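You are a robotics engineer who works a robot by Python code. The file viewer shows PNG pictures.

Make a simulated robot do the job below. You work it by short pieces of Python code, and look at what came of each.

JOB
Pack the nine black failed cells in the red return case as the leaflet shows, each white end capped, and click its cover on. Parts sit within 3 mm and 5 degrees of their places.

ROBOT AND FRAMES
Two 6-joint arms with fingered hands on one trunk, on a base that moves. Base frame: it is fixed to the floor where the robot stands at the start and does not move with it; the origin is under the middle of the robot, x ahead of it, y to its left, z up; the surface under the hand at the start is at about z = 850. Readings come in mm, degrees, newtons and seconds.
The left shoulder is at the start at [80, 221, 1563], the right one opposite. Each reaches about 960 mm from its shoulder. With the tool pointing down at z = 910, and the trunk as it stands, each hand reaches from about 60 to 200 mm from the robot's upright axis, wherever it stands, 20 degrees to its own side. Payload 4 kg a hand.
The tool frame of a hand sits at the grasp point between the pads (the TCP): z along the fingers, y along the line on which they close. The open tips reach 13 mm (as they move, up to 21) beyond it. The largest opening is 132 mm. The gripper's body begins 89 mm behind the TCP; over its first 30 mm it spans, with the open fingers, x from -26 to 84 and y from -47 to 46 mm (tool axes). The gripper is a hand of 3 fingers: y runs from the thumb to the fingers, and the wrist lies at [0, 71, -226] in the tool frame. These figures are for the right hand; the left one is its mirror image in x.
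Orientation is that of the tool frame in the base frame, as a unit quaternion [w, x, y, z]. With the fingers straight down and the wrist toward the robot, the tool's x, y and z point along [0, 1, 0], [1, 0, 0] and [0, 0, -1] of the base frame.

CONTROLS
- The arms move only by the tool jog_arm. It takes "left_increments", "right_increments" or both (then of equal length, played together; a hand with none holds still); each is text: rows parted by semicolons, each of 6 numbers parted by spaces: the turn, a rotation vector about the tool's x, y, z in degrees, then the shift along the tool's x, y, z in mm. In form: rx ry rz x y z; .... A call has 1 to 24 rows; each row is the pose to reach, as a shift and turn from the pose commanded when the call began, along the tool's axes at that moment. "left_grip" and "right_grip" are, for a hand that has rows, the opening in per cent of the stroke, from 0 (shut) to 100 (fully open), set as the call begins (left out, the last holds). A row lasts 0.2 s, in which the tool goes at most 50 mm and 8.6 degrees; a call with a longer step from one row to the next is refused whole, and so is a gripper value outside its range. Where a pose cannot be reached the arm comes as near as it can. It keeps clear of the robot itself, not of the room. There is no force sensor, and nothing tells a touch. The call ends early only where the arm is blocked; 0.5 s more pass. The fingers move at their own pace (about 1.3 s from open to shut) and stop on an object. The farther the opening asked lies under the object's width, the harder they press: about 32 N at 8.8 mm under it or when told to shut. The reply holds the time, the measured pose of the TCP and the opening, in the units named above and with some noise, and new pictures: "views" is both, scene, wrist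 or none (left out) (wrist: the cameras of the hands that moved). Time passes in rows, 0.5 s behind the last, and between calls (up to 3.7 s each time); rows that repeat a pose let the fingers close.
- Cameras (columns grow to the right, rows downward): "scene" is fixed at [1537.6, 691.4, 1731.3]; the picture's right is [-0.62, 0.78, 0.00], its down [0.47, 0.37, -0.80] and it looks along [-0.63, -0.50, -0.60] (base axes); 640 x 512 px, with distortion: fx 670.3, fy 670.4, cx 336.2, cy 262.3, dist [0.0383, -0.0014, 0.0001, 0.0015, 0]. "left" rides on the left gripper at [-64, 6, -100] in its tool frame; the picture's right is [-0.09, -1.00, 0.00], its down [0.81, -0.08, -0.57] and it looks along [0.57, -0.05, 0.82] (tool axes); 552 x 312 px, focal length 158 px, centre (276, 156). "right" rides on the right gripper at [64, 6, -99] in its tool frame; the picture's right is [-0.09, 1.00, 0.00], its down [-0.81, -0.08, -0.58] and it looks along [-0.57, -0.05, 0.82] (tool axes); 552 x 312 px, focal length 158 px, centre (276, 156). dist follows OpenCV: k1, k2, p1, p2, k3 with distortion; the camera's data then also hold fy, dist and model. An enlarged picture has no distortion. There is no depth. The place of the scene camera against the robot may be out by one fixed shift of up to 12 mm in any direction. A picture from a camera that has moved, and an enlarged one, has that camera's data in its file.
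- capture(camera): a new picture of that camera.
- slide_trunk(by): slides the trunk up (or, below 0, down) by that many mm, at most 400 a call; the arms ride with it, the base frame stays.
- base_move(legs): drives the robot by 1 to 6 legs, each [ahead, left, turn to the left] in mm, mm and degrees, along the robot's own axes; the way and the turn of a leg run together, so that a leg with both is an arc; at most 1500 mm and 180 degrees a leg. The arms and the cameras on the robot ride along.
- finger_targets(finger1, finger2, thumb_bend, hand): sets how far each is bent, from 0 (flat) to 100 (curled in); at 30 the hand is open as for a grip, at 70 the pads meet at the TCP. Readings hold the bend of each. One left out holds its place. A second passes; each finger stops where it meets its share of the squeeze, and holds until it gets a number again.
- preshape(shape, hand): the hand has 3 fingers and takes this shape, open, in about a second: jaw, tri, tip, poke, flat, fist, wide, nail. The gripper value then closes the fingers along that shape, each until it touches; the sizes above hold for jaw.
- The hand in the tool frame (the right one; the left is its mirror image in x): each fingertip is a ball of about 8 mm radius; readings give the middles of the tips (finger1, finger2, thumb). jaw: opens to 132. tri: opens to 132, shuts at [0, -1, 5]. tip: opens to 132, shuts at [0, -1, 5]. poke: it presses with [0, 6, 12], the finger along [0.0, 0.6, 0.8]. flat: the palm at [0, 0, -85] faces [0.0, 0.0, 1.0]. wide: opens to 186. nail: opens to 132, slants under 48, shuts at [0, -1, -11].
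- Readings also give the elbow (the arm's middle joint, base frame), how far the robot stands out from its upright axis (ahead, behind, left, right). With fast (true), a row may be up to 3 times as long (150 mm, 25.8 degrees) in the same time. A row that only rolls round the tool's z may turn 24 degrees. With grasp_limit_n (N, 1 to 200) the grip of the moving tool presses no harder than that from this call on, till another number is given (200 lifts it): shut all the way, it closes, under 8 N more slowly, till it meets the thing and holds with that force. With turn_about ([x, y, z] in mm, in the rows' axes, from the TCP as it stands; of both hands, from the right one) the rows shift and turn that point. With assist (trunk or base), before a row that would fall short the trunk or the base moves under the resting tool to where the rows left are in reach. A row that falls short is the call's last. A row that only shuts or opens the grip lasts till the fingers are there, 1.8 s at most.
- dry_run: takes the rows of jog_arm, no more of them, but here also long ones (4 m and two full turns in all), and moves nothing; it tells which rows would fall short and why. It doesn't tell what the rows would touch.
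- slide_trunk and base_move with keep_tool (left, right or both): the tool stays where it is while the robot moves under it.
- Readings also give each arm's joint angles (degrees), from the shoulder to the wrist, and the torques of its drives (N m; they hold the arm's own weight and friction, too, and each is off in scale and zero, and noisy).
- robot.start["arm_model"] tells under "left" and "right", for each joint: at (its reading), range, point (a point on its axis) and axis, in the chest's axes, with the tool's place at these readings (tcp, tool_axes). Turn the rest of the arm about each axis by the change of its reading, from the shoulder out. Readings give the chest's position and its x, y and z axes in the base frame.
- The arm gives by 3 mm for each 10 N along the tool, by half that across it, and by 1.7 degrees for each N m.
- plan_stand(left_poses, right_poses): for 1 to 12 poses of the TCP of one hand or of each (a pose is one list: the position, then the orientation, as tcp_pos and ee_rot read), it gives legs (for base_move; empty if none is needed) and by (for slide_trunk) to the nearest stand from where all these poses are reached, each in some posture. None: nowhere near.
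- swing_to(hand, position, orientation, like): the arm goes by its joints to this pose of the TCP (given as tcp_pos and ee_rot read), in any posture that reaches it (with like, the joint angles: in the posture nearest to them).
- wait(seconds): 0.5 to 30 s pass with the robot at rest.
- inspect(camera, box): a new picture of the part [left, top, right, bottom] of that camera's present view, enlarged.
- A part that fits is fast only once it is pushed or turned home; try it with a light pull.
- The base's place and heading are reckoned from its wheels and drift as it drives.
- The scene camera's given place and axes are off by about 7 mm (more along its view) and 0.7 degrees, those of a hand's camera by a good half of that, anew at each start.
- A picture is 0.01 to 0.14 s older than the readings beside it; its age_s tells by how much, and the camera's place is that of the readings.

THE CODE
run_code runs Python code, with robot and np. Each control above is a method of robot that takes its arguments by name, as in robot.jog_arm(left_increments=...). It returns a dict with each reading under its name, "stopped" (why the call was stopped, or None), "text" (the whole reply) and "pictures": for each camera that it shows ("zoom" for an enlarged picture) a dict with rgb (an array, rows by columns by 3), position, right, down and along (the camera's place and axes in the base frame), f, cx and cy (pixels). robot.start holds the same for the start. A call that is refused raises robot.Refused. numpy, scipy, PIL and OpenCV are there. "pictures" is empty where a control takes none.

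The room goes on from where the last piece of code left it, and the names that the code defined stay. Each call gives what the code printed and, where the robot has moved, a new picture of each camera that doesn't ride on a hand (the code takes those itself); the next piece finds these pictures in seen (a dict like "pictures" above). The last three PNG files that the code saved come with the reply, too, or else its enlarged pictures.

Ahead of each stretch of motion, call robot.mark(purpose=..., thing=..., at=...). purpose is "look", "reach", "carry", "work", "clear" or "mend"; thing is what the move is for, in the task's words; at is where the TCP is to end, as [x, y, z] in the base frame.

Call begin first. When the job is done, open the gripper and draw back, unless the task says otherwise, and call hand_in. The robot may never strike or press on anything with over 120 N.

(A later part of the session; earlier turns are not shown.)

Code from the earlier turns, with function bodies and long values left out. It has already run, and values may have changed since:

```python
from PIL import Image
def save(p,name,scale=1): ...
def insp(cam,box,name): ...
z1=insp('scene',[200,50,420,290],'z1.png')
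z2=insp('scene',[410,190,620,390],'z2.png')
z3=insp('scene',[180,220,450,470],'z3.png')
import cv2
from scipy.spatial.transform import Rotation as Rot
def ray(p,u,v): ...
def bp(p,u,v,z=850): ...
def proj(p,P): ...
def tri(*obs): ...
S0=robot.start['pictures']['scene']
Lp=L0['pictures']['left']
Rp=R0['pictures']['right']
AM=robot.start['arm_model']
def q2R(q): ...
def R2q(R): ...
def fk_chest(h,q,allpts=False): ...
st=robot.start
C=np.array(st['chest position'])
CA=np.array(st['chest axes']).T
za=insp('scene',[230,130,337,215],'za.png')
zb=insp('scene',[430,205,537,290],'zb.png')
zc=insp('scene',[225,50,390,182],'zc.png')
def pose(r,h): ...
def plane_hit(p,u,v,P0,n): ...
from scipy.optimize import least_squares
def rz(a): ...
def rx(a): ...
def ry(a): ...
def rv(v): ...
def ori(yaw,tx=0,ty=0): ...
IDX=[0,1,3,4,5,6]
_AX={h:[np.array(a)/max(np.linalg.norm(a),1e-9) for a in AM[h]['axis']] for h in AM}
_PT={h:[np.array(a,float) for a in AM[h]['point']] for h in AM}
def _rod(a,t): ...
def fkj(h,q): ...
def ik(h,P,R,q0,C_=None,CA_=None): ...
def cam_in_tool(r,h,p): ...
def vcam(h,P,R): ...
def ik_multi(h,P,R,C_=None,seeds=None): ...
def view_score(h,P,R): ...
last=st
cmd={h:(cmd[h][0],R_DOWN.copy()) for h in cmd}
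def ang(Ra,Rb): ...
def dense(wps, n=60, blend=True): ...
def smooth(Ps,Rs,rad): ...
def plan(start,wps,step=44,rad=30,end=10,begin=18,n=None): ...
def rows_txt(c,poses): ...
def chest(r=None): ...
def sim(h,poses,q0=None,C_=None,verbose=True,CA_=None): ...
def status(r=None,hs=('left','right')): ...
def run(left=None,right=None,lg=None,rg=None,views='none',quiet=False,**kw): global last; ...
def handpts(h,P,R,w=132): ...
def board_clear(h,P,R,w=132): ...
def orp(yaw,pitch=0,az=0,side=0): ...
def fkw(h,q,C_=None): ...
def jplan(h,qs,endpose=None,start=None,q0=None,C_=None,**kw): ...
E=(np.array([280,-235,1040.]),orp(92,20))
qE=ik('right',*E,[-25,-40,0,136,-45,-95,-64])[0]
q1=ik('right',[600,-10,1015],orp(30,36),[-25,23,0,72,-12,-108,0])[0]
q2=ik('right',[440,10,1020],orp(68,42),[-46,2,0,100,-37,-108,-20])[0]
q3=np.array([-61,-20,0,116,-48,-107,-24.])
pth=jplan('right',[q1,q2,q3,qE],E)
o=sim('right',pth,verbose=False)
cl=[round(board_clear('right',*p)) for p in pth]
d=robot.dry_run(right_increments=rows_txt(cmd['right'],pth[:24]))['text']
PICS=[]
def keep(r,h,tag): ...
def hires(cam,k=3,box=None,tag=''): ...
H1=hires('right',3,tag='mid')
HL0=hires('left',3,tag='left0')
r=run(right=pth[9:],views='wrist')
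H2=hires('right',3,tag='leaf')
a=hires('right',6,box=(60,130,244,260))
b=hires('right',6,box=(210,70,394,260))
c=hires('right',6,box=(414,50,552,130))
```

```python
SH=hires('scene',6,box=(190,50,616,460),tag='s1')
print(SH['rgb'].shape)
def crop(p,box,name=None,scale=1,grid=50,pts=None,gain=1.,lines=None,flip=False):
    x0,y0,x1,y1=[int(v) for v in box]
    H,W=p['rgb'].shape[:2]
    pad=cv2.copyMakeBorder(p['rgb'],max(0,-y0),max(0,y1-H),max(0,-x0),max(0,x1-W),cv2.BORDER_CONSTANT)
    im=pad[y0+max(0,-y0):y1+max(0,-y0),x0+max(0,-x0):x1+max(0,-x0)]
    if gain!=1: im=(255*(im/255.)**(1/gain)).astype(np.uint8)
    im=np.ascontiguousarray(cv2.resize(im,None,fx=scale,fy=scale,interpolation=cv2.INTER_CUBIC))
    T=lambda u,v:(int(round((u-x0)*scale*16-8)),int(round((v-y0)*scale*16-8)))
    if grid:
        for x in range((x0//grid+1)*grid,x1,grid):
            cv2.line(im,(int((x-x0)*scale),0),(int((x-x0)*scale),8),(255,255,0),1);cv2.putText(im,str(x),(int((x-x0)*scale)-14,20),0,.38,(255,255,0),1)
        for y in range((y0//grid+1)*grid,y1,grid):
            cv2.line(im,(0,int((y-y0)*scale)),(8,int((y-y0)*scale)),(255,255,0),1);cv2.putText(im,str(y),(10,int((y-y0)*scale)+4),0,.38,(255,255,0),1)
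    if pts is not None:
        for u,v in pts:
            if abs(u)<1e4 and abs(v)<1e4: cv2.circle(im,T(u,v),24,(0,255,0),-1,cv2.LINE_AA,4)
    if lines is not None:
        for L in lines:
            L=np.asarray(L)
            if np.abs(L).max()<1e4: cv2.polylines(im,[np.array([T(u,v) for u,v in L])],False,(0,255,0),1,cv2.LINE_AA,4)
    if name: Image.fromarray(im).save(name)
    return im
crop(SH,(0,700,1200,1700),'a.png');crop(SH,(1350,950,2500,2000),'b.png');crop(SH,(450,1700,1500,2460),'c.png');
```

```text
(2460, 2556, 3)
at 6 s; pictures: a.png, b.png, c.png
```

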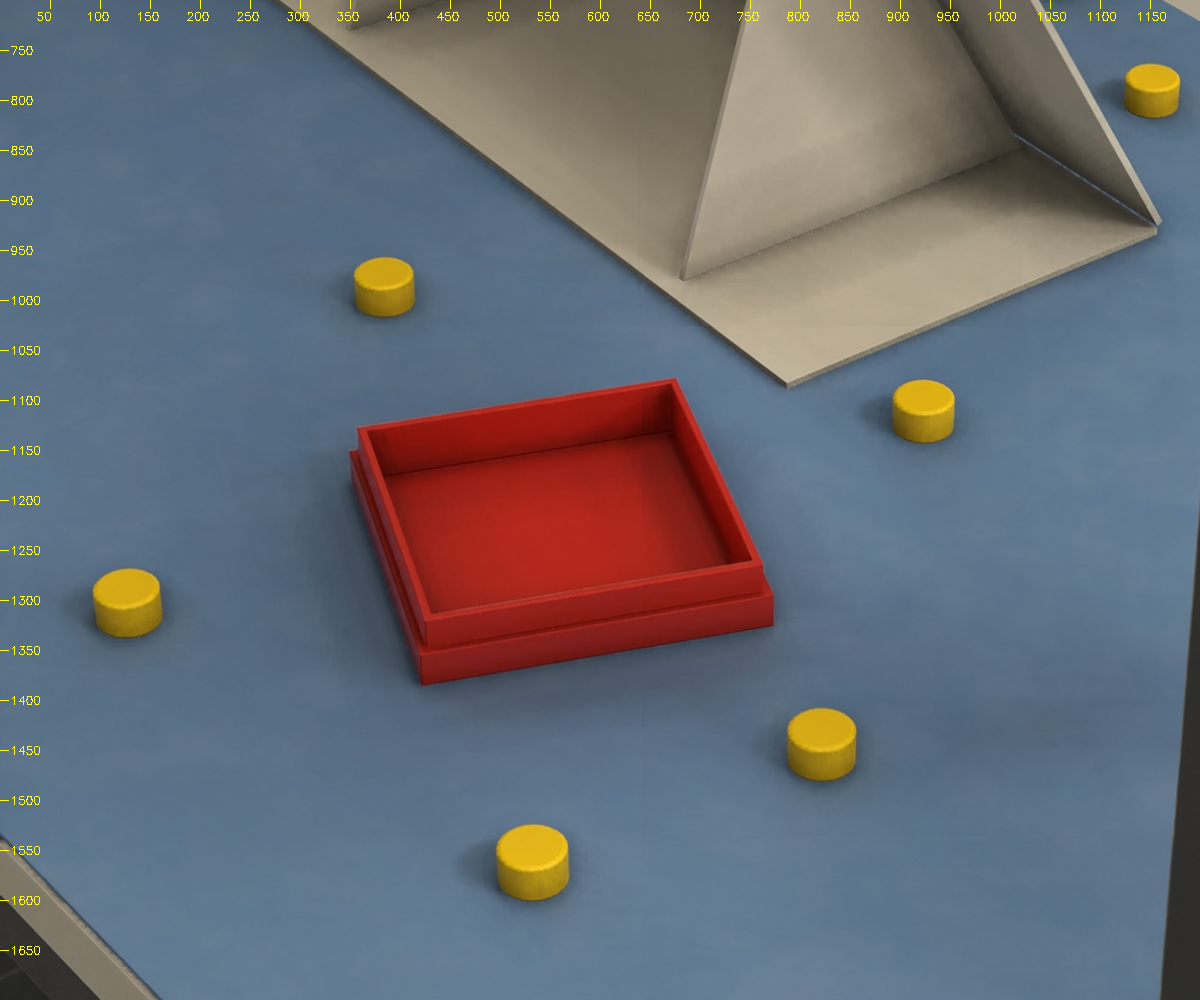

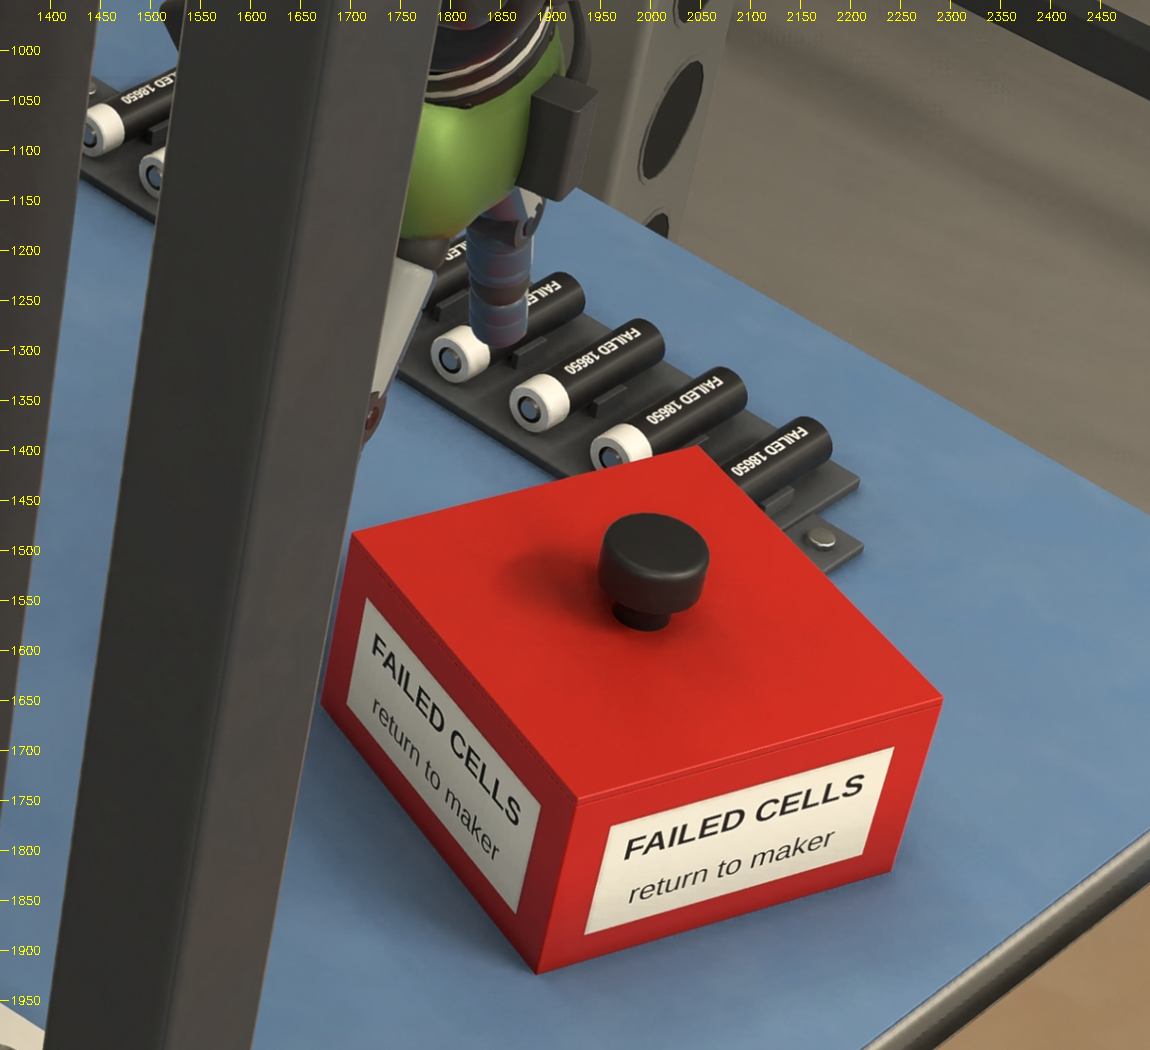

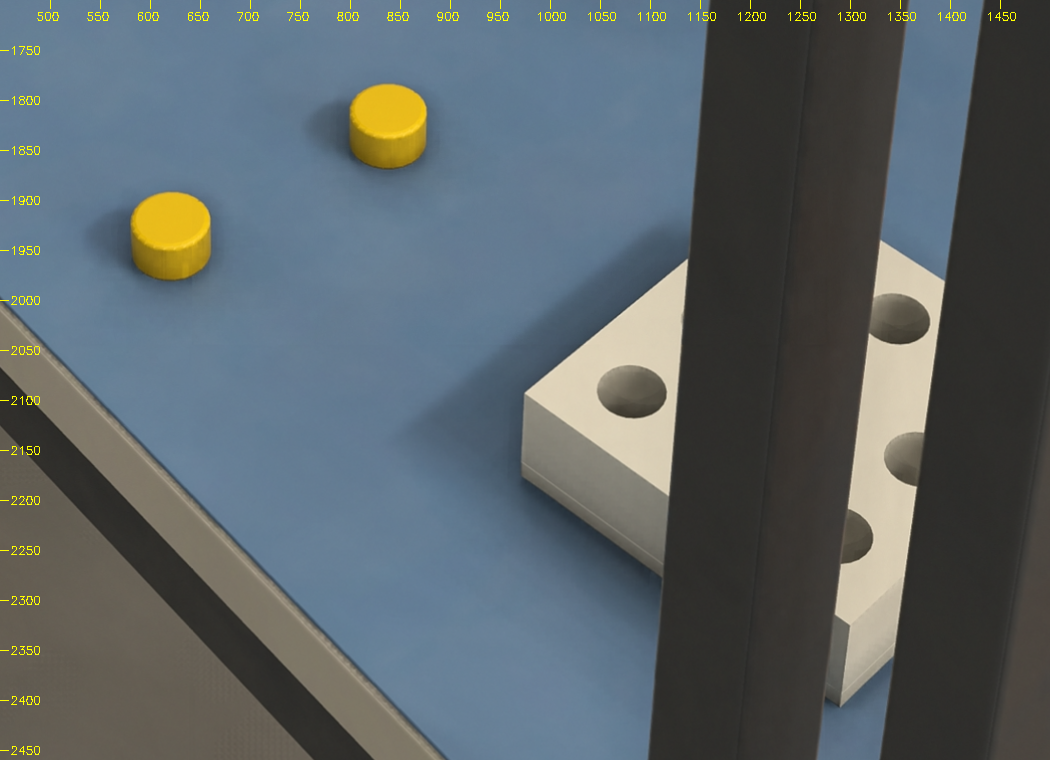

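```python
from scipy import ndimage as ndi
PAR={}
def addp(n,v,s): PAR[n]=[np.atleast_1d(np.array(v,float)),np.broadcast_to(np.array(s,float),np.atleast_1d(v).shape).copy(),np.atleast_1d(np.array(v,float)).copy()]
def V(): return {k:v[0] for k,v in PAR.items()}
addp('scene',np.zeros(6),[9,9,9,.6,.6,.6]);addp('left',np.zeros(6),[3,3,3,.35,.35,.35]);addp('right',np.zeros(6),[3,3,3,.35,.35,.35])
addp('zt',850,4)
addp('tray',[685,-130,-36],100);addp('trayd',[65,61,58,14,27,3],20)
addp('cover',[590,378,-31],100);addp('coverd',[65,70,98,15],20)
addp('ins',[875,330,-8],100);addp('insd',[57,30,36,9.6],20)
addp('rack',[460,230,-11,45,12],100)
addp('capd',[11,14],5)
caps0=[[600,-300],[535,-77],[220,-245],[280,-150],[808,-228],[714,17],[822,-19],[853,136],[929,113]]
for i,c_ in enumerate(caps0): addp('cap%d'%i,c_,100)
addp('st0',[548,-135,853],50);addp('st1',[362,-88,853],50);addp('st2',[440,-552,853],50)
def fixcam(p,v=None):
    v=v or V();h=p.get('h','scene');d=v[h]
    M=np.array([p['right'],p['down'],p['along']],float).T
    q=dict(p);pos=np.array(p['position'],float)
    pos=pos+M@d[:3];M=M@Rot.from_rotvec(np.radians(d[3:])).as_matrix()
    if p.get('dp') and p['dp'] in v:
        e=v[p['dp']];pos=pos+e[:3];M=Rot.from_rotvec(np.radians(e[3:])).as_matrix()@M
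    q['position']=pos;q['right'],q['down'],q['along']=M.T
    return q
def loc(v,name,x,y,z):
    o=v[name];c,s=np.cos(np.radians(o[2])),np.sin(np.radians(o[2]))
    x,y,z=np.broadcast_arrays(x,y,z)
    return np.stack([o[0]+c*x-s*y,o[1]+s*x+c*y,v['zt'][0]+z],-1)
TR=lambda sx,sy,a,h:(lambda v:loc(v,'tray',sx*v['trayd'][a],sy*v['trayd'][a],0 if h is None else v['trayd'][h]))
CV=lambda sx,sy,t:(lambda v:loc(v,'cover',sx*v['coverd'][0],sy*v['coverd'][0],t*v['coverd'][1]))
IN=lambda sx,sy,t:(lambda v:loc(v,'ins',sx*v['insd'][0],sy*v['insd'][0],t*v['insd'][1]))
HO=lambda i,j:(lambda v:loc(v,'ins',i*v['insd'][2],j*v['insd'][2],v['insd'][1]))
CE=lambda i:(lambda v:loc(v,'rack',0,(i-4)*v['rack'][3],v['rack'][4]))
PT=lambda n:(lambda v:v[n])
FX=lambda X:(lambda v:X)
KN=lambda v:loc(v,'cover',0,0,v['coverd'][2])
for p in [za,zb,z1,z2,z3,S0]: p['h']='scene'
def fl(p,u,v): return p['rgb'].shape[1]-u,p['rgb'].shape[0]-v
OBS=[]
def ob(p,f,u,v,s=1.5): OBS.append((p,f,u,v,s))
for f,u,v in [(TR(1,-1,1,4),357,1128),(TR(-1,-1,1,4),675,1078),(TR(-1,1,1,4),763,1264),(TR(1,1,1,4),426,1319),
 (TR(1,-1,2,4),366,1133),(TR(-1,-1,2,4),670,1084),(TR(-1,1,2,4),752,1261),(TR(1,1,2,4),431,1313),
 (TR(1,-1,0,3),349,1152),(TR(-1,1,0,3),773,1294),(TR(1,1,0,3),420,1353),(TR(-1,1,0,None),773,1325),(TR(1,1,0,None),422,1386),(TR(-1,-1,2,5),673,1131),
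 (PT('st0'),787,1083),(PT('st1'),1157,928),
 (CV(1,-1,1),1702,1483),(CV(-1,-1,1),2048,1396),(CV(-1,1,1),2293,1646),(CV(1,1,1),1927,1748),(CV(1,-1,0),1671,1655),(CV(1,1,0),1888,1925),(CV(-1,1,0),2241,1821),
 (CE(5),1800,1309),(CE(6),1880,1358),(CE(7),1961,1408),(CE(0),1439,1086),
 (IN(1,-1,1),975,2093),(IN(1,1,1),1300,2325),(IN(1,-1,0),972,2177),(IN(1,1,0),1290,2407),(HO(1,-1),1082,2091),(HO(-1,0),1346,2018)]: ob(SH,f,u,v)
ob(SH,KN,2005,1500,3)
for f,u,v in [(IN(-1,-1,1),311,119),(IN(1,1,1),143,372),(IN(-1,-1,0),386,122),(HO(1,-1),39,132),(HO(0,-1),157,155),(HO(-1,-1),270,176),(HO(1,0),110,245),(HO(0,0),214,262),(HO(-1,0),314,279),(HO(1,1),168,335),(HO(0,1),260,349),(HO(-1,1),350,363),
 (CV(1,-1,1),896,318),(CV(1,1,1),716,540),(CV(-1,1,1),920,640),(CV(1,-1,0),879,268),(KN,921,562),(CE(4),1424,82),(CE(5),1335,194),(CE(6),1260,284),(CE(7),1201,356),(CE(8),1151,416)]: ob(HL0,f,u,v)
for f,u,v in [(TR(1,1,1,4),756,344),(TR(1,-1,1,4),774,427),(TR(-1,-1,1,4),647,490)][:0]: pass
for f,u,v in [(IN(-1,-1,1),1191,107),(IN(1,-1,1),1160,205),(IN(-1,-1,0),1159,80),(IN(1,-1,0),1134,183),(HO(-1,-1),1213,105),(HO(0,-1),1199,141),(HO(1,-1),1187,172),(HO(-1,0),1265,64),(HO(0,0),1246,104),(HO(1,0),1231,139),(HO(-1,1),1323,18),(HO(0,1),1297,64),(HO(1,1),1277,103),(PT('st0'),482,361),
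  (TR(-1,1,1,4),756,344),(TR(1,1,1,4),774,427),(TR(1,-1,1,4),647,490),(TR(-1,1,0,None),741,311),(TR(-1,-1,0,None),556,392)]: ob(H1,f,u,v)
for f,u,v in [(TR(-1,-1,1,4),497,175),(TR(1,-1,1,4),651,262),(TR(1,1,1,4),793,85),(PT('st0'),424,156),(PT('st1'),112,111),(PT('st2'),451,476)]: ob(Rp,f,u/2,v/2,1)
ob(z1,PT('st2'),146,235)
ob(H2,CV(1,-1,0),*fl(H2,269,468));ob(H2,CV(-1,-1,0),*fl(H2,64,550))
P,R=pose(st,'right')
for t,uv in zip(st['right_fingertips'],[(206,482),(158,455),(457,298)]): ob(za,FX(P+R@t),*uv,5)
P,R=pose(st,'left');ob(zb,FX(P+R@st['left_fingertips'][2]),407,349,5)
def solve(resf,names=None,loss='soft_l1'):
    names=names or list(PAR);sz=[len(PAR[n][0]) for n in names];x0=np.concatenate([PAR[n][0] for n in names])
    mu=np.concatenate([PAR[n][2] for n in names]);sg=np.concatenate([PAR[n][1] for n in names])
    def un(x):
        v=V();i=0
        for n,s in zip(names,sz): v[n]=x[i:i+s];i+=s
        return v
    s=least_squares(lambda x:np.r_[resf(un(x)),(x-mu)/sg],x0,loss=loss,f_scale=1.5,max_nfev=40)
    v=un(s.x)
    for n in names: PAR[n][0]=v[n].copy()
    sd=un(np.sqrt(np.diag(np.linalg.inv(s.jac.T@s.jac))))
    return {n:sd[n] for n in names}
def res_pts(v,obs=None):
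    cc={};out=[]
    for p,f,u,w,s in (OBS if obs is None else obs):
        if id(p) not in cc: cc[id(p)]=fixcam(p,v)
        out.append((proj(cc[id(p)],f(v))-[u,w])/s)
    return np.concatenate(out)
sd=solve(res_pts)
for k in PAR:
    if not k.startswith('cap'): print(k,np.round(PAR[k][0],2).tolist(),np.round(sd[k],2).tolist())
e=res_pts(V()).reshape(-1,2)
for o,x in zip(OBS,e):
    if np.abs(x).max()>2: print(o[0].get('tag'),o[2:],x*o[4])
```

```text
scene [1.51, 5.25, 1.14, -0.11, 0.45, -0.71] [3.22, 2.62, 4.2, 0.1, 0.12, 0.12]
left [0.55, 0.63, 1.94, -0.14, 0.07, -0.45] [1.49, 1.27, 0.94, 0.18, 0.14, 0.14]
right [-1.76, 3.12, 0.84, -0.26, -0.45, 0.12] [1.27, 1.26, 0.88, 0.18, 0.11, 0.1]
zt [851.28] [0.84]
tray [678.6, -122.55, -34.59] [0.92, 0.76, 0.19]
trayd [63.63, 60.46, 57.79, 14.06, 25.93, 4.27] [0.26, 0.28, 0.29, 0.59, 0.49, 0.86]
cover [589.23, 389.54, -30.45] [1.62, 1.44, 0.19]
coverd [63.79, 72.48, 98.57, 15.0] [0.22, 0.46, 0.89, 20.0]
ins [875.34, 319.19, -4.65] [1.65, 1.4, 0.19]
insd [56.72, 33.88, 35.96, 9.6] [0.23, 0.39, 0.17, 20.0]
rack [430.09, 218.46, -12.33, 35.76, 14.98] [1.93, 1.32, 0.26, 0.18, 1.12]
st0 [543.54, -125.21, 853.88] [0.91, 0.92, 1.03]
st1 [359.92, -80.38, 854.99] [2.33, 1.25, 1.82]
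st2 [444.49, -531.68, 854.94] [6.55, 9.11, 6.09]
at 6 s; pictures: none, as the robot has not moved
```

```python
TH=np.linspace(0,2*np.pi,48,endpoint=False);CS=np.stack([np.cos(TH),np.sin(TH),0*TH],1)
DIRS=np.stack([np.cos(TH[::3]),np.sin(TH[::3])],1)
def yellow(p):
    if '_y' not in p:
        im=p['rgb'].astype(np.float32); p['_y']=cv2.GaussianBlur(((im[...,0]+im[...,1])/2-im[...,2])/(im.mean(2)+25),(0,0),.6)
    return p['_y']
def blob_support(p,uv,rad,thr=.38):
    y=yellow(p);x0=int(max(uv[0]-rad,0));y0=int(max(uv[1]-rad,0));sub=y[y0:int(uv[1]+rad),x0:int(uv[0]+rad)]
    if sub.size<25: return None
    k=4;s=cv2.resize(sub,None,fx=k,fy=k,interpolation=cv2.INTER_LINEAR)>thr
    lab,n=ndi.label(s)
    if n==0: return None
    i=1+np.argmax(ndi.sum(s,lab,range(1,n+1)));yy,xx=np.nonzero(lab==i)
    if xx.min()==0 or yy.min()==0 or xx.max()==s.shape[1]-1 or yy.max()==s.shape[0]-1: return None
    pts=np.stack([(xx+.5)/k+x0,(yy+.5)/k+y0],1)
    return (pts@DIRS.T).max(0)+.5/k
def cap_pts(c,r,h):
    c=np.asarray(c,float); return np.vstack([c+CS*r,c+CS*r+[0,0,h-.9],c+CS*(r-.9)+[0,0,h]])
def cap_model(v,i): return cap_pts(np.r_[v['cap%d'%i],v['zt'][0]],*v['capd'])
SUP=[]
def add_caps(p,ids):
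    c=fixcam(p);v=V()
    for i in ids:
        uv=proj(c,cap_model(v,i));rad=np.ptp(uv,axis=0).max()*1.1
        s=blob_support(p,uv.mean(0),rad)
        if s is None: print('no',p.get('tag'),i);continue
        SUP.append((p,(lambda v,i=i:cap_model(v,i)),s,2.0))
def res_sup(v,sup=None):
    out=[np.zeros(0)];cc={}
    for p,f,s,sg in (SUP if sup is None else sup):
        if id(p) not in cc: cc[id(p)]=fixcam(p,v)
        out.append(((proj(cc[id(p)],f(v))@DIRS.T).max(0)-s)/sg)
    return np.concatenate(out)
# initial cap places from the scene
for i,(u,w) in enumerate([(384,987),(923,1111),(1053,668),(1152,790),(127,1302),(821,1444),(532,1562),(838,1826),(621,1935)]):
    PAR['cap%d'%i][0]=bp(fixcam(SH),u,w,858)[:2]
add_caps(SH,range(9));add_caps(H1,[1,4,5,6,7,8]);add_caps(H2,[3]);add_caps(Rp,[0,1])
def gray(p):
    if '_g' not in p: p['_g']=cv2.GaussianBlur(p['rgb'].astype(np.float32),(0,0),.8)
    return p['_g']
def edge_meas(p,cam,X,closed=False,search=4,minmag=4,sign=None):
    uv=proj(cam,X)
    t=(np.roll(uv,-1,0)-np.roll(uv,1,0)) if closed else np.gradient(uv,axis=0)
    t/=np.linalg.norm(t,axis=1)[:,None]+1e-9;n=np.stack([-t[:,1],t[:,0]],1)
    s=np.arange(-search-1,search+1.01,.25);g=gray(p);prof=0
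    for o in (-1.5,0,1.5):
        q=uv[:,None]+n[:,None]*s[None,:,None]+t[:,None]*o-.5
        prof=prof+cv2.remap(g,q[...,0].astype(np.float32),q[...,1].astype(np.float32),cv2.INTER_LINEAR,borderMode=cv2.BORDER_REPLICATE)/3
    d=prof[:,8:]-prof[:,:-8];ss=s[4:-4]
    mag=np.linalg.norm(d,axis=2)/2 if sign is None else np.maximum(sign*d.sum(2)/3.4,0)
    j=mag.argmax(1);ok=(j>0)&(j<len(ss)-1)&(mag.max(1)>minmag)
    H,W=g.shape[:2];ok&=(uv[:,0]>3)&(uv[:,0]<W-3)&(uv[:,1]>3)&(uv[:,1]<H-3)
    return np.nonzero(ok)[0],(uv+n*ss[j][:,None])[ok],n[ok]
EDG=[]
def add_edge(p,f,closed=False,search=3,sg=2.0,minmag=4,lst=None,sign=None):
    idx,m,n=edge_meas(p,fixcam(p),f(V()),closed,search,minmag,sign)
    if len(idx)>2: (EDG if lst is None else lst).append((p,f,idx,m,n,sg))
def res_edg(v,lst=None):
    out=[np.zeros(0)];cc={}
    for p,f,idx,m,n,sg in (EDG if lst is None else lst):
        if id(p) not in cc: cc[id(p)]=fixcam(p,v)
        out.append(((proj(cc[id(p)],f(v)[idx])-m)*n).sum(1)/sg)
    return np.concatenate(out)
def SEG(a,b,s0=.06,s1=.94,n=12):
    s=np.linspace(s0,s1,n)[:,None]
    return lambda v:a(v)*(1-s)+b(v)*s
def CIR(c,r): return lambda v:c(v)+CS[::2]*r(v)
HR=lambda v:v['insd'][3]
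def all_edges():
    EDG.clear()
    for a,b in [((1,-1),(-1,-1)),((-1,1),(1,1)),((-1,-1),(-1,1)),((1,1),(1,-1))]:
        add_edge(SH,SEG(CV(*a,1),CV(*b,1)))
    for a,b in [((1,-1),(-1,-1))]: add_edge(SH,SEG(TR(*a,1,4),TR(*b,1,4)))
    add_edge(SH,SEG(TR(-1,-1,1,4),TR(-1,1,1,4)));add_edge(SH,SEG(TR(-1,1,0,None),TR(1,1,0,None)));add_edge(SH,SEG(TR(1,-1,0,None),TR(1,1,0,None)))
    add_edge(SH,SEG(TR(-1,-1,2,4),TR(-1,1,2,4)),search=2);add_edge(SH,SEG(TR(1,-1,2,4),TR(-1,-1,2,4)),search=2)
    add_edge(SH,SEG(CV(1,-1,0),CV(1,1,0)));add_edge(SH,SEG(CV(-1,1,0),CV(1,1,0)));add_edge(SH,SEG(CV(-1,1,0),CV(-1,1,1)));add_edge(SH,SEG(CV(1,-1,0),CV(1,-1,1)))
    add_edge(SH,SEG(IN(1,-1,1),IN(-1,-1,1),.05,.45));add_edge(SH,SEG(IN(1,-1,1),IN(1,1,1),.05,.4));add_edge(SH,SEG(IN(1,-1,0),IN(1,1,0),.05,.4));add_edge(SH,SEG(IN(1,-1,0),IN(1,-1,1),n=5))
    add_edge(SH,CIR(HO(1,-1),HR),True);add_edge(SH,CIR(HO(-1,0),HR),True)
    for i in (-1,0,1):
        for j in (-1,0,1):
            add_edge(HL0,CIR(HO(i,j),HR),True,4);add_edge(H1,CIR(HO(i,j),HR),True,3,3)
    add_edge(HL0,SEG(IN(-1,-1,1),IN(1,-1,1),.05,.8));add_edge(HL0,SEG(IN(-1,-1,1),IN(-1,1,1),.05,.7));add_edge(HL0,SEG(IN(-1,1,1),IN(1,1,1),.1,.95));add_edge(HL0,SEG(IN(1,1,1),IN(1,-1,1),.05,.6));add_edge(HL0,SEG(IN(-1,-1,0),IN(-1,1,0),.05,.7));add_edge(HL0,SEG(IN(-1,-1,0),IN(1,-1,0),.05,.7))
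    for a,b in [((1,-1),(-1,-1)),((-1,1),(1,1)),((-1,-1),(-1,1)),((1,1),(1,-1))]: add_edge(HL0,SEG(CV(*a,1),CV(*b,1),.1,.8))
    add_edge(HL0,SEG(CV(1,-1,0),CV(1,1,0)));add_edge(HL0,SEG(CV(1,-1,0),CV(-1,-1,0),.05,.8))
    add_edge(H1,SEG(TR(-1,1,0,None),TR(-1,-1,0,None)));add_edge(H1,SEG(TR(1,1,1,4),TR(1,-1,1,4)));add_edge(H1,SEG(IN(-1,-1,1),IN(1,-1,1)));add_edge(H1,SEG(IN(-1,-1,0),IN(1,-1,0)));add_edge(H1,SEG(IN(-1,-1,0),IN(-1,1,0),.05,.6))
resall=lambda v:np.r_[res_pts(v)*.6,res_sup(v),res_edg(v)]
for it in range(2):
    all_edges();sd=solve(resall)
for k in PAR: print(k,np.round(PAR[k][0],2).tolist(),np.round(sd[k],2).tolist())
print(np.std(res_sup(V()))*2,np.std(res_edg(V()))*2)
```

```text
scene [0.25, 4.31, 1.41, -0.16, 0.52, -0.82] [2.23, 1.93, 4.34, 0.06, 0.07, 0.08]
left [2.12, 0.21, 2.14, -0.06, 0.07, -0.44] [1.37, 1.21, 1.0, 0.1, 0.09, 0.09]
right [-2.52, 2.57, 1.26, -0.16, -0.4, 0.08] [1.0, 1.03, 0.79, 0.11, 0.13, 0.05]
zt [850.67] [0.89]
tray [678.22, -122.06, -34.52] [0.86, 0.75, 0.16]
trayd [63.88, 60.69, 57.86, 14.01, 25.7, 4.04] [0.28, 0.28, 0.28, 0.73, 0.33, 1.2]
cover [587.67, 389.4, -30.49] [1.48, 1.67, 0.14]
coverd [64.08, 72.49, 98.35, 15.0] [0.2, 0.31, 1.18, 20.0]
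ins [874.31, 318.95, -4.54] [1.68, 1.44, 0.13]
insd [56.82, 33.61, 35.91, 9.51] [0.19, 0.22, 0.12, 0.05]
rack [427.57, 217.78, -12.31, 35.84, 14.14] [2.02, 1.45, 0.35, 0.24, 1.27]
capd [11.54, 13.96] [0.1, 0.29]
cap0 [598.04, -287.11] [0.8, 0.82]
cap1 [529.02, -69.36] [0.71, 0.74]
cap2 [215.99, -239.51] [1.1, 0.91]
cap3 [274.27, -143.41] [0.79, 0.77]
cap4 [805.25, -212.55] [1.12, 0.93]
cap5 [709.26, 27.19] [1.08, 0.87]
cap6 [817.28, -7.27] [1.25, 0.9]
cap7 [848.39, 146.82] [1.45, 1.1]
cap8 [924.66, 126.04] [1.58, 1.12]
st0 [543.32, -124.75, 853.31] [1.04, 1.18, 1.38]
st1 [359.65, -80.05, 854.52] [3.03, 1.69, 2.27]
st2 [443.61, -532.31, 852.77] [10.11, 13.61, 9.18]
0.4425918327968131 0.3861970991085941
at 6 s; pictures: none, as the robot has not moved
```

```python
print(last['text'])
a=hires('scene',3,box=(427,0,640,342),tag='col');crop(a,(0,0,639,1026),'a.png',gain=1.4)
b=hires('scene',3,box=(0,150,427,512),tag='under');crop(b,(0,0,1281,1086),'b.png',gain=1.6)
c=fixcam(SH)
print('near edge',bp(c,1925,1138,851),bp(c,2500,1462,851),bp(c,1165,702,851))
print('far edge',bp(c,0,1535,851),bp(c,900,2460,851))
print('left edge',bp(c,2500,1778,851),bp(c,2210,2000,851))
for uv in [(1380,455),(1355,475)]: print(bp(fixcam(HL0),*uv,0))
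for uv in [(112,395),(172,490)]: print('post',bp(fixcam(HL0),*uv,851))
for uv in [(1235,148),(1283,112),(1303,100),(1347,57)]: print('post',bp(fixcam(H1),*uv,851))
```

```text
t: 5.7
left_tcp_pos: [633.4, 314.9, 986.6]
left_ee_rot: [-0.001, 0.707, 0.707, -0.002]
left_grip_width: 132.1
left_shape: jaw
left_bend: [30.0, 30.0, 30.0]
left_fingertips: [[-12.0, 74.3, 4.3], [11.6, 73.7, 4.6], [0.0, -74.0, 3.4]]
left_joint angles: [8.6, 54.5, 0.0, 13.5, -5.7, -107.7, -8.3]
left_joint torques: [-0.55, 19.24, -0.17, 5.14, -0.12, -0.59, 0.13]
left_elbow: [403.9, 268.5, 1376.4]
right_tcp_pos: [277.3, -238.4, 1042.1]
right_ee_rot: [0.173, -0.017, 0.985, -0.003]
right_grip_width: 132.0
right_shape: jaw
right_bend: [30.0, 30.0, 30.0]
right_fingertips: [[12.2, 74.2, 4.8], [-11.4, 73.2, 4.7], [-0.7, -75.2, 4.2]]
right_joint angles: [-24.5, -40.9, 0.0, 137.0, -44.8, -94.9, -64.8]
right_joint torques: [-0.77, -4.39, -0.56, 9.35, -0.85, 0.27, 0.3]
right_elbow: [-119.1, -313.2, 1253.6]
right joints allow a turn about the tool's z of: [40.0, -60.0]
trunk travel left (down, up): [-816.0, 24.0]
robot x, y, heading: [-0.1, 2.3, -0.1]
stands out: [764.0, 290.0, 359.0, 380.0]
chest position: [3.9, 0.6, 1562.0]
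chest axes: [[1.0, 0.0, -0.0019], [0.0, 1.0, -0.0003], [0.0019, 0.0003, 1.0]]
near edge [289.4 230.9 851. ] [340.3 474.8 851. ] [ 196.4 -191.2  851. ]
far edge [ 914.5 -157.8  851. ] [1014.2  301.8  851. ]
left edge [494.8 532.6 851. ] [642.3 500.7 851. ]
[-934.1  818.9    0. ]
[-915.7  888.7    0. ]
post [1011.5  406.5  851. ]
post [1024.1  472.9  851. ]
post [1028.3  373.3  851. ]
post [1034.6  420.7  851. ]
post [1044.3  442.3  851. ]
post [1026.9  474.   851. ]
at 6 s; pictures: a.png, b.png
```

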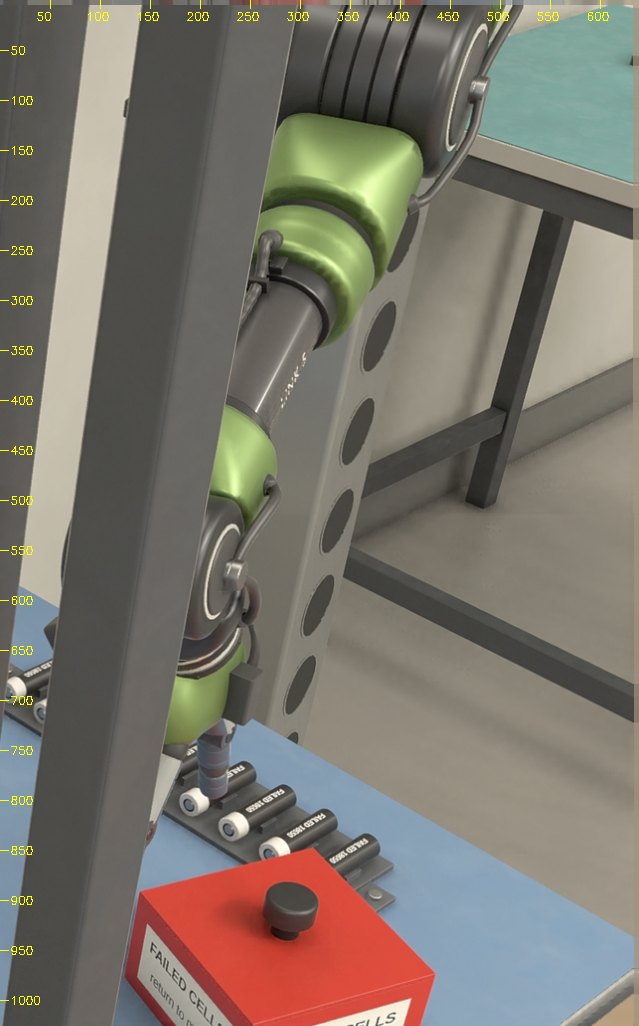

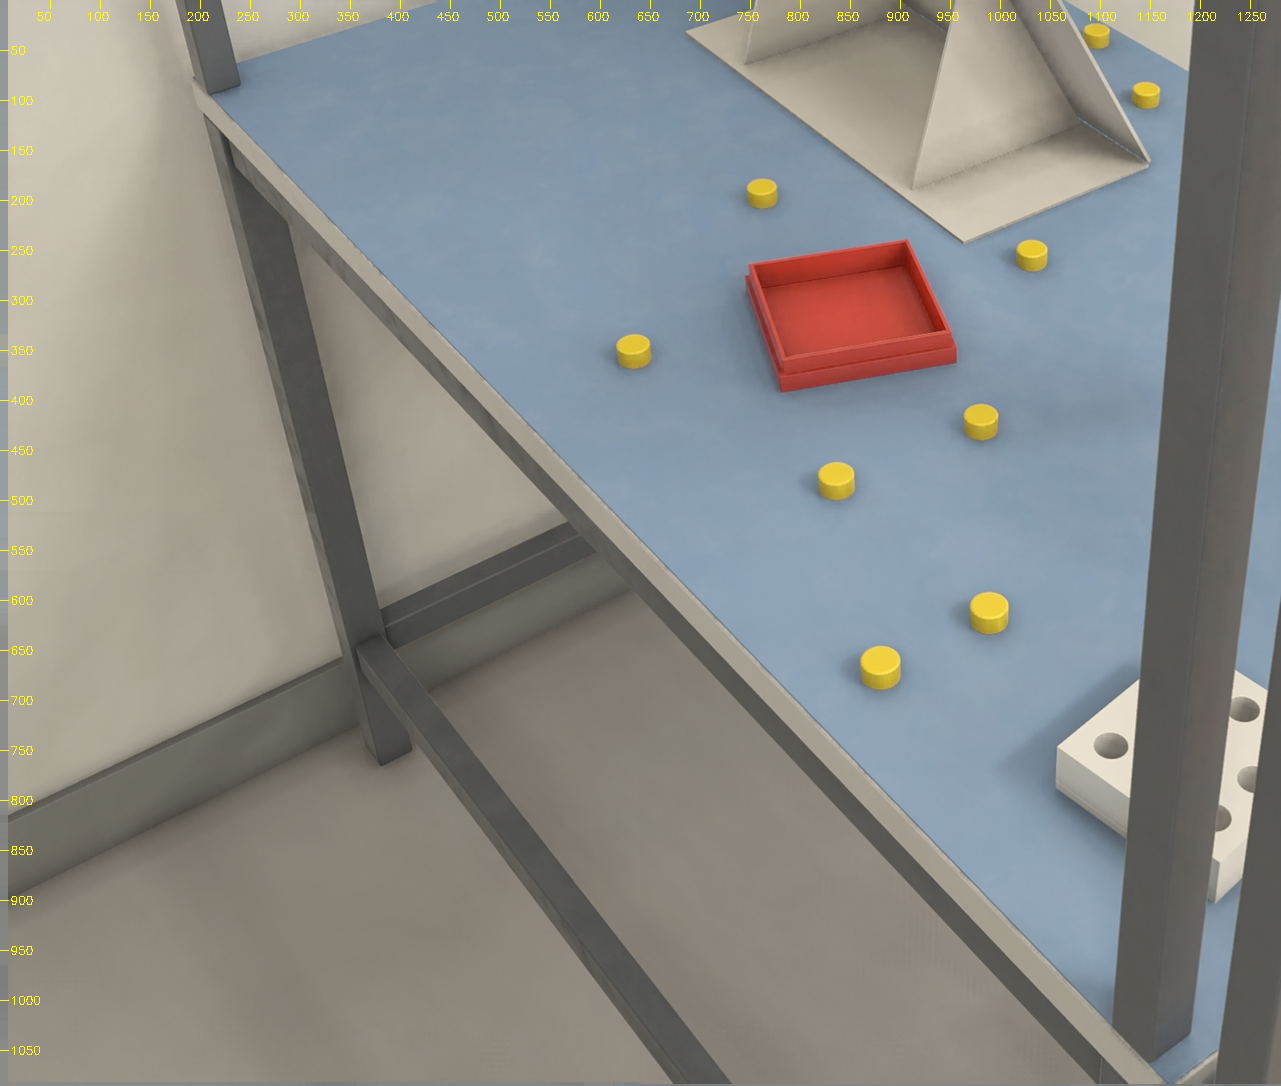

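```python
ca=fixcam(a)
for y in (40,60,80,100):
    print(y,[plane_hit(ca,u,w,np.array([0,y,0.]),np.array([0,1.,0])) for u,w in [(312,520),(358,520),(272,700),(313,700)]])
print('wrist/elbow sizes: look at zc')
cz=fixcam(zc)
_,_,pt=ik('right',*pose(st,'right'),st['right_joint angles'],C,CA)
print(pt, proj(cz,pt), 'px/mm',zc['f']/((pt[4]-cz['position'])@cz['along']))
print(robot.plan_stand(left_poses=[list(map(float,[925,126,862]+R2q(ori(150))))]))
print(robot.plan_stand(left_poses=[list(map(float,[874,319,876]+R2q(ori(85.5))))]))
```

```text
40 [array([-279.4,   40. ,  711.5]), array([-420.8,   40. ,  650.9]), array([-276.7,   40. ,  487.7]), array([-410.1,   40. ,  417.7])]
60 [array([-223.7,   60. ,  742.6]), array([-360.7,   60. ,  683.9]), array([-221. ,   60. ,  525.7]), array([-350.4,   60. ,  457.8])]
80 [array([-168. ,   80. ,  773.7]), array([-300.7,   80. ,  716.9]), array([-165.4,   80. ,  563.7]), array([-290.6,   80. ,  497.9])]
100 [array([-112.3,  100. ,  804.9]), array([-240.6,  100. ,  749.9]), array([-109.8,  100. ,  601.6]), array([-230.9,  100. ,  538.1])]
wrist/elbow sizes: look at zc
[[  79.9 -220.1 1666.9]
 [  79.9 -220.2 1563.3]
 [ 389.4 -188.7 1350.7]
 [ 481.8 -179.3 1281.4]
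 [ 702.2 -157.  1210.8]
 [ 657.2 -157.1 1157.2]] [[ 788.5 -981.8]
 [ 770.2 -758.5]
 [ 468.  -243.4]
 [ 370.7  -66.1]
 [ 114.6  203. ]
 [ 182.7  275.1]] px/mm 2.0737899874025962
{'stopped': None, 'text': 'legs: [[225.0, 0.0, 0.0]]\nby: -400.0', 'legs': [[225.0, 0.0, 0.0]], 'by': -400.0, 'pictures': {}}
{'stopped': None, 'text': 'legs: [[300.0, 150.0, 0.0], [0.0, 0.0, -15.0]]\nby: -100.0', 'legs': [[300.0, 150.0, 0.0], [0.0, 0.0, -15.0]], 'by': -100.0, 'pictures': {}}
at 6 s; pictures: scene
```

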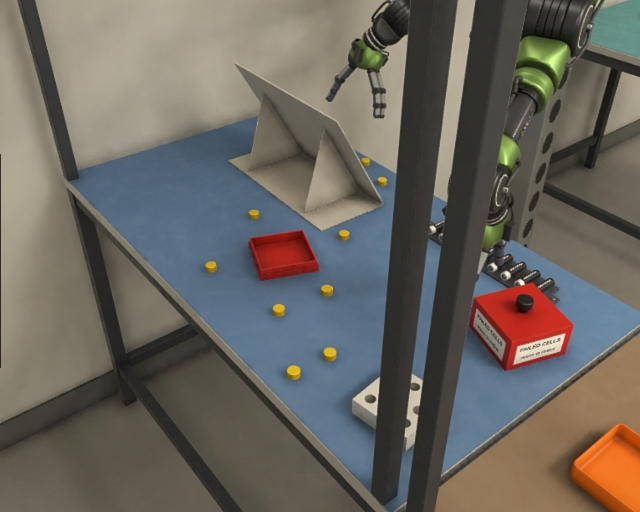

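```python
def wrap(a): return (a+180)%360-180
GEO={}
for h in AM:
    m=AM[h];S=_PT[h][1];Eb=_PT[h][3];W=_PT[h][5];ax=_AX[h]
    Rt=np.array(m['tool_axes']).T;U,_,Vt=np.linalg.svd(Rt);Rt=U@Vt
    GEO[h]=dict(S=S,L1=np.linalg.norm(Eb-S),L2=np.linalg.norm(W-Eb),wt=Rt.T@(W-np.array(m['tcp'])),Rt=Rt,
      az=np.arctan2(*(W-S)[[1,0]]),e1=np.arctan2((Eb-S)[2],np.hypot(*(Eb-S)[:2])),e2=np.arctan2((W-Eb)[2],np.hypot(*(W-Eb)[:2])))
    print(h,GEO[h]['wt'],GEO[h]['L1'],GEO[h]['L2'])
def _sang(a,u,v):
    u=u-a*(a@u);v=v-a*(a@v);return np.arctan2(a@np.cross(u,v),u@v)
def aik(h,P,R,C_=None,CA_=None,qref=None):
    if C_ is None: C_,CA_=chest()
    g=GEO[h];m=AM[h];ax=_AX[h];at=np.array(m['at']);rg=np.array(m['range'])
    Pc=CA_.T@(np.asarray(P,float)-C_);Rc=CA_.T@R;W=Pc+Rc@g['wt']-g['S'];D=np.linalg.norm(W);L1,L2=g['L1'],g['L2']
    if D>L1+L2-.01 or D<100: return None,-100-(D-L1-L2)
    best=(None,-1e9,-1e9)
    for fl_ in (1,-1):
        az=np.arctan2(fl_*W[1],fl_*W[0]);d1=wrap(np.degrees(az-g['az']))*np.sign(ax[0][2])
        if abs(at[0]+d1)>125: continue
        el=np.arctan2(W[2],fl_*np.hypot(W[0],W[1]))
        if el>np.pi/2: el-=2*np.pi
        a1=np.arccos((L1*L1+D*D-L2*L2)/(2*L1*D));a2=np.arccos((L2*L2+D*D-L1*L1)/(2*L2*D))
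        d2=np.degrees(el-a1-g['e1']);d4=np.degrees(el+a2-g['e2'])-d2
        R3=_rod(ax[0],np.radians(d1))@_rod(ax[1],np.radians(d2+d4))
        M=R3.T@Rc@g['Rt'].T
        tgt=M@ax[6];c6=np.clip(ax[4]@tgt,-1,1);s0=_sang(ax[5],ax[4],ax[6])
        for sg in (1,-1):
            d6=sg*np.arccos(c6)-s0;R6=_rod(ax[5],d6)
            d5=_sang(ax[4],R6@ax[6],tgt);R56=_rod(ax[4],d5)@R6
            d7=_sang(ax[6],ax[5],R56.T@M@ax[5])
            q=wrap(at+np.array([d1,d2,0,d4,np.degrees(d5),np.degrees(d6),np.degrees(d7)]))
            mm=np.minimum(q-rg[:,0],rg[:,1]-q);mm[3]=min(q[3]-10,147-q[3]);mar=mm[IDX].min()
            sc=mar if qref is None else -np.abs(q-qref).sum()
            if sc>best[2]: best=(q,mar,sc)
    return best[0],best[1]
for h in AM: print(aik(h,*pose(last,h),qref=np.array(last[h+'_joint angles'])),last[h+'_joint angles'])
v=V();ZT=v['zt'][0]
def cell_pick_pose(i,alpha=12,s=17):
    v=V();a=v['rack'][2]
    return loc(v,'rack',-s,(i-4)*v['rack'][3],v['rack'][4]+4),orp(90+a,-alpha,a)
def cell_ins_ori(az,alpha=12): return orp(90+az,90-alpha,az)
def stand(bx,by,hd,dz): return np.array([bx,by,1563+dz])+rz(hd)@[4,0,0],rz(hd)
def eval_stand(bx,by,hd,dz,az=-70,detail=False):
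    v=V();Cs,CAs=stand(bx,by,hd,dz);out={}
    f=lambda P,R,h='left':aik(h,P,R,Cs,CAs)[1]
    out['ins']=max(min(f([*v['ins'][:2],880],orp(v['ins'][2]+k,p,v['ins'][2]+k-90)),f([*v['tray'][:2],884],orp(v['tray'][2]+k2,p,v['tray'][2]+k2-90))) for k,k2 in [(90,90),(180,180),(180,90)] for p in (0,10))
    out['pick']=min(f(*cell_pick_pose(i)) for i in (0,4,8))
    out['put']=min(f(loc(v,'tray',36*i,36*j,z),cell_ins_ori(az)) for i,j,z in [(1,1,60),(1,-1,60),(-1,1,100),(-1,-1,100)])
    cp=[max(f([*v['cap%d'%i],862],ori(y)) for y in range(-180,180,30)) for i in (0,1,4,5,6,7,8)]
    out['caps']=min(cp)
    out['capput']=np.sort([f([*v['tray'][:2],930],ori(v['tray'][2]+y)) for y in range(-180,180,30)])[-6]
    out['cover']=max(min(f([*v['cover'][:2],942],ori(y)),f([*v['tray'][:2],1030],ori(y-4)),f([*v['tray'][:2],955],ori(y-4))) for y in range(-180,180,30))
    return {k:round(float(x)) for k,x in out.items()}
for bx,by,hd in [(130,30,-20),(200,50,-12),(200,0,-30),(150,0,-40),(240,60,-25)]:
    for dz in (0,-60,-120,-180): print(bx,by,hd,dz,eval_stand(bx,by,hd,dz))
```

```text
left [  -0.    70.7 -225.6] 376.8670189868038 344.1207055671018
right [   0.    70.7 -225.6] 376.8548792307193 344.1180756658969
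(None, np.float64(-103.70766577702932)) [8.6, 54.5, 0.0, 13.5, -5.7, -107.7, -8.3]
(array([-23.8, -40.2,   0. , 136.8, -44.7, -94.9, -65.6]), np.float64(10.167724882157756)) [-24.5, -40.9, 0.0, 137.0, -44.8, -94.9, -64.8]
130 30 -20 0 {'ins': 23, 'pick': -3, 'put': -134, 'caps': -149, 'capput': 23, 'cover': 33}
130 30 -20 -60 {'ins': 17, 'pick': -13, 'put': 15, 'caps': -114, 'capput': 15, 'cover': 29}
130 30 -20 -120 {'ins': 21, 'pick': -23, 'put': 13, 'caps': 25, 'capput': 7, 'cover': 23}
130 30 -20 -180 {'ins': 13, 'pick': -32, 'put': 11, 'caps': 30, 'capput': 0, 'cover': 16}
200 50 -12 0 {'ins': 23, 'pick': -2, 'put': -115, 'caps': -145, 'capput': 19, 'cover': 35}
200 50 -12 -60 {'ins': 26, 'pick': -12, 'put': 22, 'caps': -109, 'capput': 11, 'cover': 25}
200 50 -12 -120 {'ins': 17, 'pick': -21, 'put': 20, 'caps': 19, 'capput': 6, 'cover': 16}
200 50 -12 -180 {'ins': 10, 'pick': -31, 'put': 19, 'caps': 26, 'capput': 4, 'cover': 8}
200 0 -30 0 {'ins': 29, 'pick': -6, 'put': 10, 'caps': 31, 'capput': 14, 'cover': 19}
200 0 -30 -60 {'ins': 22, 'pick': -16, 'put': 7, 'caps': 38, 'capput': 6, 'cover': 17}
200 0 -30 -120 {'ins': 19, 'pick': -26, 'put': 4, 'caps': 27, 'capput': 1, 'cover': 17}
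200 0 -30 -180 {'ins': 14, 'pick': -36, 'put': 2, 'caps': 18, 'capput': 0, 'cover': 8}
150 0 -40 0 {'ins': 29, 'pick': -6, 'put': 5, 'caps': 30, 'capput': 18, 'cover': 14}
150 0 -40 -60 {'ins': 25, 'pick': -16, 'put': 1, 'caps': 36, 'capput': 10, 'cover': 14}
150 0 -40 -120 {'ins': 17, 'pick': -26, 'put': -2, 'caps': 25, 'capput': 3, 'cover': 8}
150 0 -40 -180 {'ins': 10, 'pick': -36, 'put': -4, 'caps': 16, 'capput': -4, 'cover': 8}
240 60 -25 0 {'ins': 26, 'pick': -3, 'put': 24, 'caps': 21, 'capput': 13, 'cover': 27}
240 60 -25 -60 {'ins': 17, 'pick': -13, 'put': 22, 'caps': 38, 'capput': 9, 'cover': 20}
240 60 -25 -120 {'ins': 12, 'pick': -23, 'put': 20, 'caps': 33, 'capput': 7, 'cover': 11}
240 60 -25 -180 {'ins': 10, 'pick': -32, 'put': 19, 'caps': 24, 'capput': 5, 'cover': 3}
at 6 s; pictures: none, as the robot has not moved
```

```python
v=V()
def pp(bx,by,hd,dz,al,az):
    Cs,CAs=stand(bx,by,hd,dz)
    f=lambda P,R:aik('left',P,R,Cs,CAs)[1]
    a=min(f(*cell_pick_pose(i,al)) for i in (0,4,8))
    b=min(f(loc(v,'tray',36*i,36*j,z),cell_ins_ori(az,al)) for i,j,z in [(1,1,60),(1,-1,60),(-1,1,100),(-1,-1,100)])
    return a,b
for al in (12,8,4):
    out=[]
    for bx in (0,60,120,180,240):
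        for by in (-50,25,100,175):
            for hd in (0,-12,-25,-40):
                for dz in (20,-20,-60):
                    for az in (-60,-75):
                        a_,b_=pp(bx,by,hd,dz,al,az);out.append((min(a_,b_),a_,b_,bx,by,hd,dz,az))
    out.sort(reverse=True);print(al);print(np.array(out[:10]))
```

```text
12
[[  7.4   7.4  10.7 240.  175.    0.  -60.  -60. ]
 [  4.3   4.3  35.6 240.  175.  -12.  -60.  -60. ]
 [  4.3   4.3  17.5 240.  175.  -12.  -60.  -75. ]
 [  4.    4.   15.6 180.  175.  -25.  -20.  -60. ]
 [  3.8   3.8  13.  180.  175.  -40.   20.  -60. ]
 [  3.5   3.5  14.8 180.  175.  -12.  -60.  -60. ]
 [  3.3   3.3  33.9 240.  175.  -25.  -20.  -60. ]
 [  3.3   3.3  17.9 240.  175.  -25.  -20.  -75. ]
 [  2.8   2.8  30.8 240.  175.  -40.   20.  -60. ]
 [  2.8   2.8  15.3 240.  175.  -40.   20.  -75. ]]
8
[[  6.    6.   29.1 240.  175.  -12.  -60.  -60. ]
 [  4.    4.   26.1 240.  175.  -25.  -20.  -60. ]
 [  2.4   2.4  18.  240.  100.  -25.   20.  -60. ]
 [  1.9   1.9  21.  240.  175.  -40.   20.  -60. ]
 [ -0.   -0.   33.2 180.  175.  -25.  -60.  -60. ]
 [ -0.2  -0.2  18.  180.  100.  -40.   20.  -60. ]
 [ -0.6  -0.6  26.8 240.  100.  -12.  -20.  -60. ]
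 [ -1.   -1.   27.6 240.   25.  -25.   20.  -60. ]
 [ -1.4  -1.4  32.9 180.  175.  -40.  -20.  -60. ]
 [ -1.4  -1.4   5.8 180.  175.  -40.  -20.  -75. ]]
4
[[  7.5   7.5  19.4 240.  175.  -12.  -60.  -60. ]
 [  4.4   4.4  12.9 240.  175.  -25.  -20.  -60. ]
 [  1.3   1.3  25.2 180.  175.  -25.  -60.  -60. ]
 [  0.2   0.2  14.2 240.  100.  -12.  -20.  -60. ]
 [ -0.7  -0.7  16.2 240.   25.  -25.   20.  -60. ]
 [ -0.7  -0.7  23.9 180.  175.  -40.  -20.  -60. ]
 [ -1.1  -1.1  39.1 240.  175.  -25.  -60.  -60. ]
 [ -1.1  -1.1  26.5 240.  175.  -25.  -60.  -75. ]
 [ -1.5  -1.5  22.8 240.  100.    0.  -60.  -60. ]
 [ -2.   -2.   10.6 240.  -50.  -25.   20.  -60. ]]
at 6 s; pictures: none, as the robot has not moved
```

```python
for stn in [(240,175,-12,-60),(200,100,-12,20),(100,150,-12,20),(0,0,0,20),(240,60,-25,20)]:
    Cs,CAs=stand(*stn);print(stn,'sh',Cs+CAs@GEO['left']['S'])
    for al in (10,0):
        for i in (0,4,8):
            print(al,i,*aik('left',*cell_pick_pose(i,al),Cs,CAs))
    print('put',*aik('left',loc(v,'tray',0,0,60),cell_ins_ori(-70,10),Cs,CAs))
```

```text
(240, 175, -12, -60) sh [ 362.   374.1 1503.5]
10 0 [-60.8 -21.    0.  109.   30.6 -58.7 145. ] 27.04226846952315
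10 4 [-29.9 -37.1   0.  118.1  41.3 -71.6 113.1] 28.909060855873292
10 8 [  31.9  -36.5    0.   117.8   30.1 -109.8   64.6] 5.206164947316296
0 0 [-69.5 -23.7   0.  111.4  17.3 -51.  152.8] 19.248532385270096
0 4 [-40.5 -42.2   0.  120.5  36.5 -56.  115.4] 23.829678369823796
0 8 [  42.8  -41.4    0.   120.3   29.2 -106.6   48.4] 8.41199882242259
put [-28.6  12.9   0.   48.2  93.  -68.7 -21.4] 38.24469854171312
(200, 100, -12, 20) sh [ 322.   299.1 1583.5]
10 0 [-42.6 -25.1   0.   97.8  42.4 -57.3 117.2] 40.91764410041276
10 4 [  5.2 -31.9   0.  101.5  39.  -85.5  79.4] 29.464696009541356
10 8 [  47.4  -22.3    0.    96.1   20.6 -109.5   46.6] 5.495631749514104
0 0 [-51.7 -29.    0.  100.7  35.3 -44.3 121.7] 36.96227778694697
0 4 [  7.3 -37.4   0.  104.4  40.8 -77.4  69.5] 28.6175722989218
0 8 [  56.3  -25.9    0.    99.    21.6 -107.    33.5] 8.030820407742695
put None -125.44224043215866
(100, 150, -12, 20) sh [ 222.   349.1 1583.5]
10 0 [-32.3 -10.2   0.   86.5  42.3 -66.5 111.6] 48.46724709300446
10 4 [ -3.4 -16.7   0.   92.   40.7 -84.6  89.4] 30.399624049411685
10 8 [  27.   -12.2    0.    88.3   31.5 -102.8   66.1] 12.164894603562459
0 0 [-36.9 -15.1   0.   91.3  38.5 -56.5 110.5] 50.86215935114342
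0 4 [ -4.  -22.5   0.   96.8  41.5 -75.9  82.7] 39.14852937836375
0 8 [ 31.1 -17.4   0.   93.1  33.5 -98.   56.7] 16.989588041934383
put None -190.07650390311323
(0, 0, 0, 20) sh [  77.9  220.1 1583.5]
10 0 [-12.4   0.2   0.   75.8  40.1 -87.1  87.6] 27.879415494579803
10 4 [  9.1   4.6   0.   70.6  33.8 -99.1  70.6] 15.865279002176095
10 8 [  25.9   17.9    0.    52.7   25.7 -103.1   54. ] 11.928767785896795
0 0 [-12.4  -6.    0.   83.1  40.8 -80.3  81.8] 34.745488168628015
0 4 [ 11.4  -1.4   0.   78.2  36.2 -94.6  63.5] 20.366732302901482
0 8 [  29.1   11.7    0.    62.2   29.4 -101.4   47.4] 13.559561420977076
put None -252.20394776940043
(240, 60, -25, 20) sh [ 403.6  226.6 1583.5]
10 0 [ -45.4  -39.1    0.   104.3 -136.9   41.8  -55.2] 26.936178725321838
10 4 [  67.5  -40.     0.   104.5   15.4 -102.7   37.1] 12.278238148965698
10 8 [  90.   -21.8    0.    95.7    0.5 -115.    16.5] 0.04402415374005386
0 0 [-71.1 -41.    0.  105.5   9.9 -25.  166.4] 5.617669882812379
0 4 [  95.7  -42.2    0.   105.8    4.5 -103.3    6.6] 11.344004254966023
0 8 [ 100.4  -22.7    0.    97.     1.4 -114.2    2.4] 0.8248527068269595
put [  1.4   4.2   0.   42.1  86.6 -82.5 -36.6] 32.0632373603807
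at 6 s; pictures: none, as the robot has not moved
```

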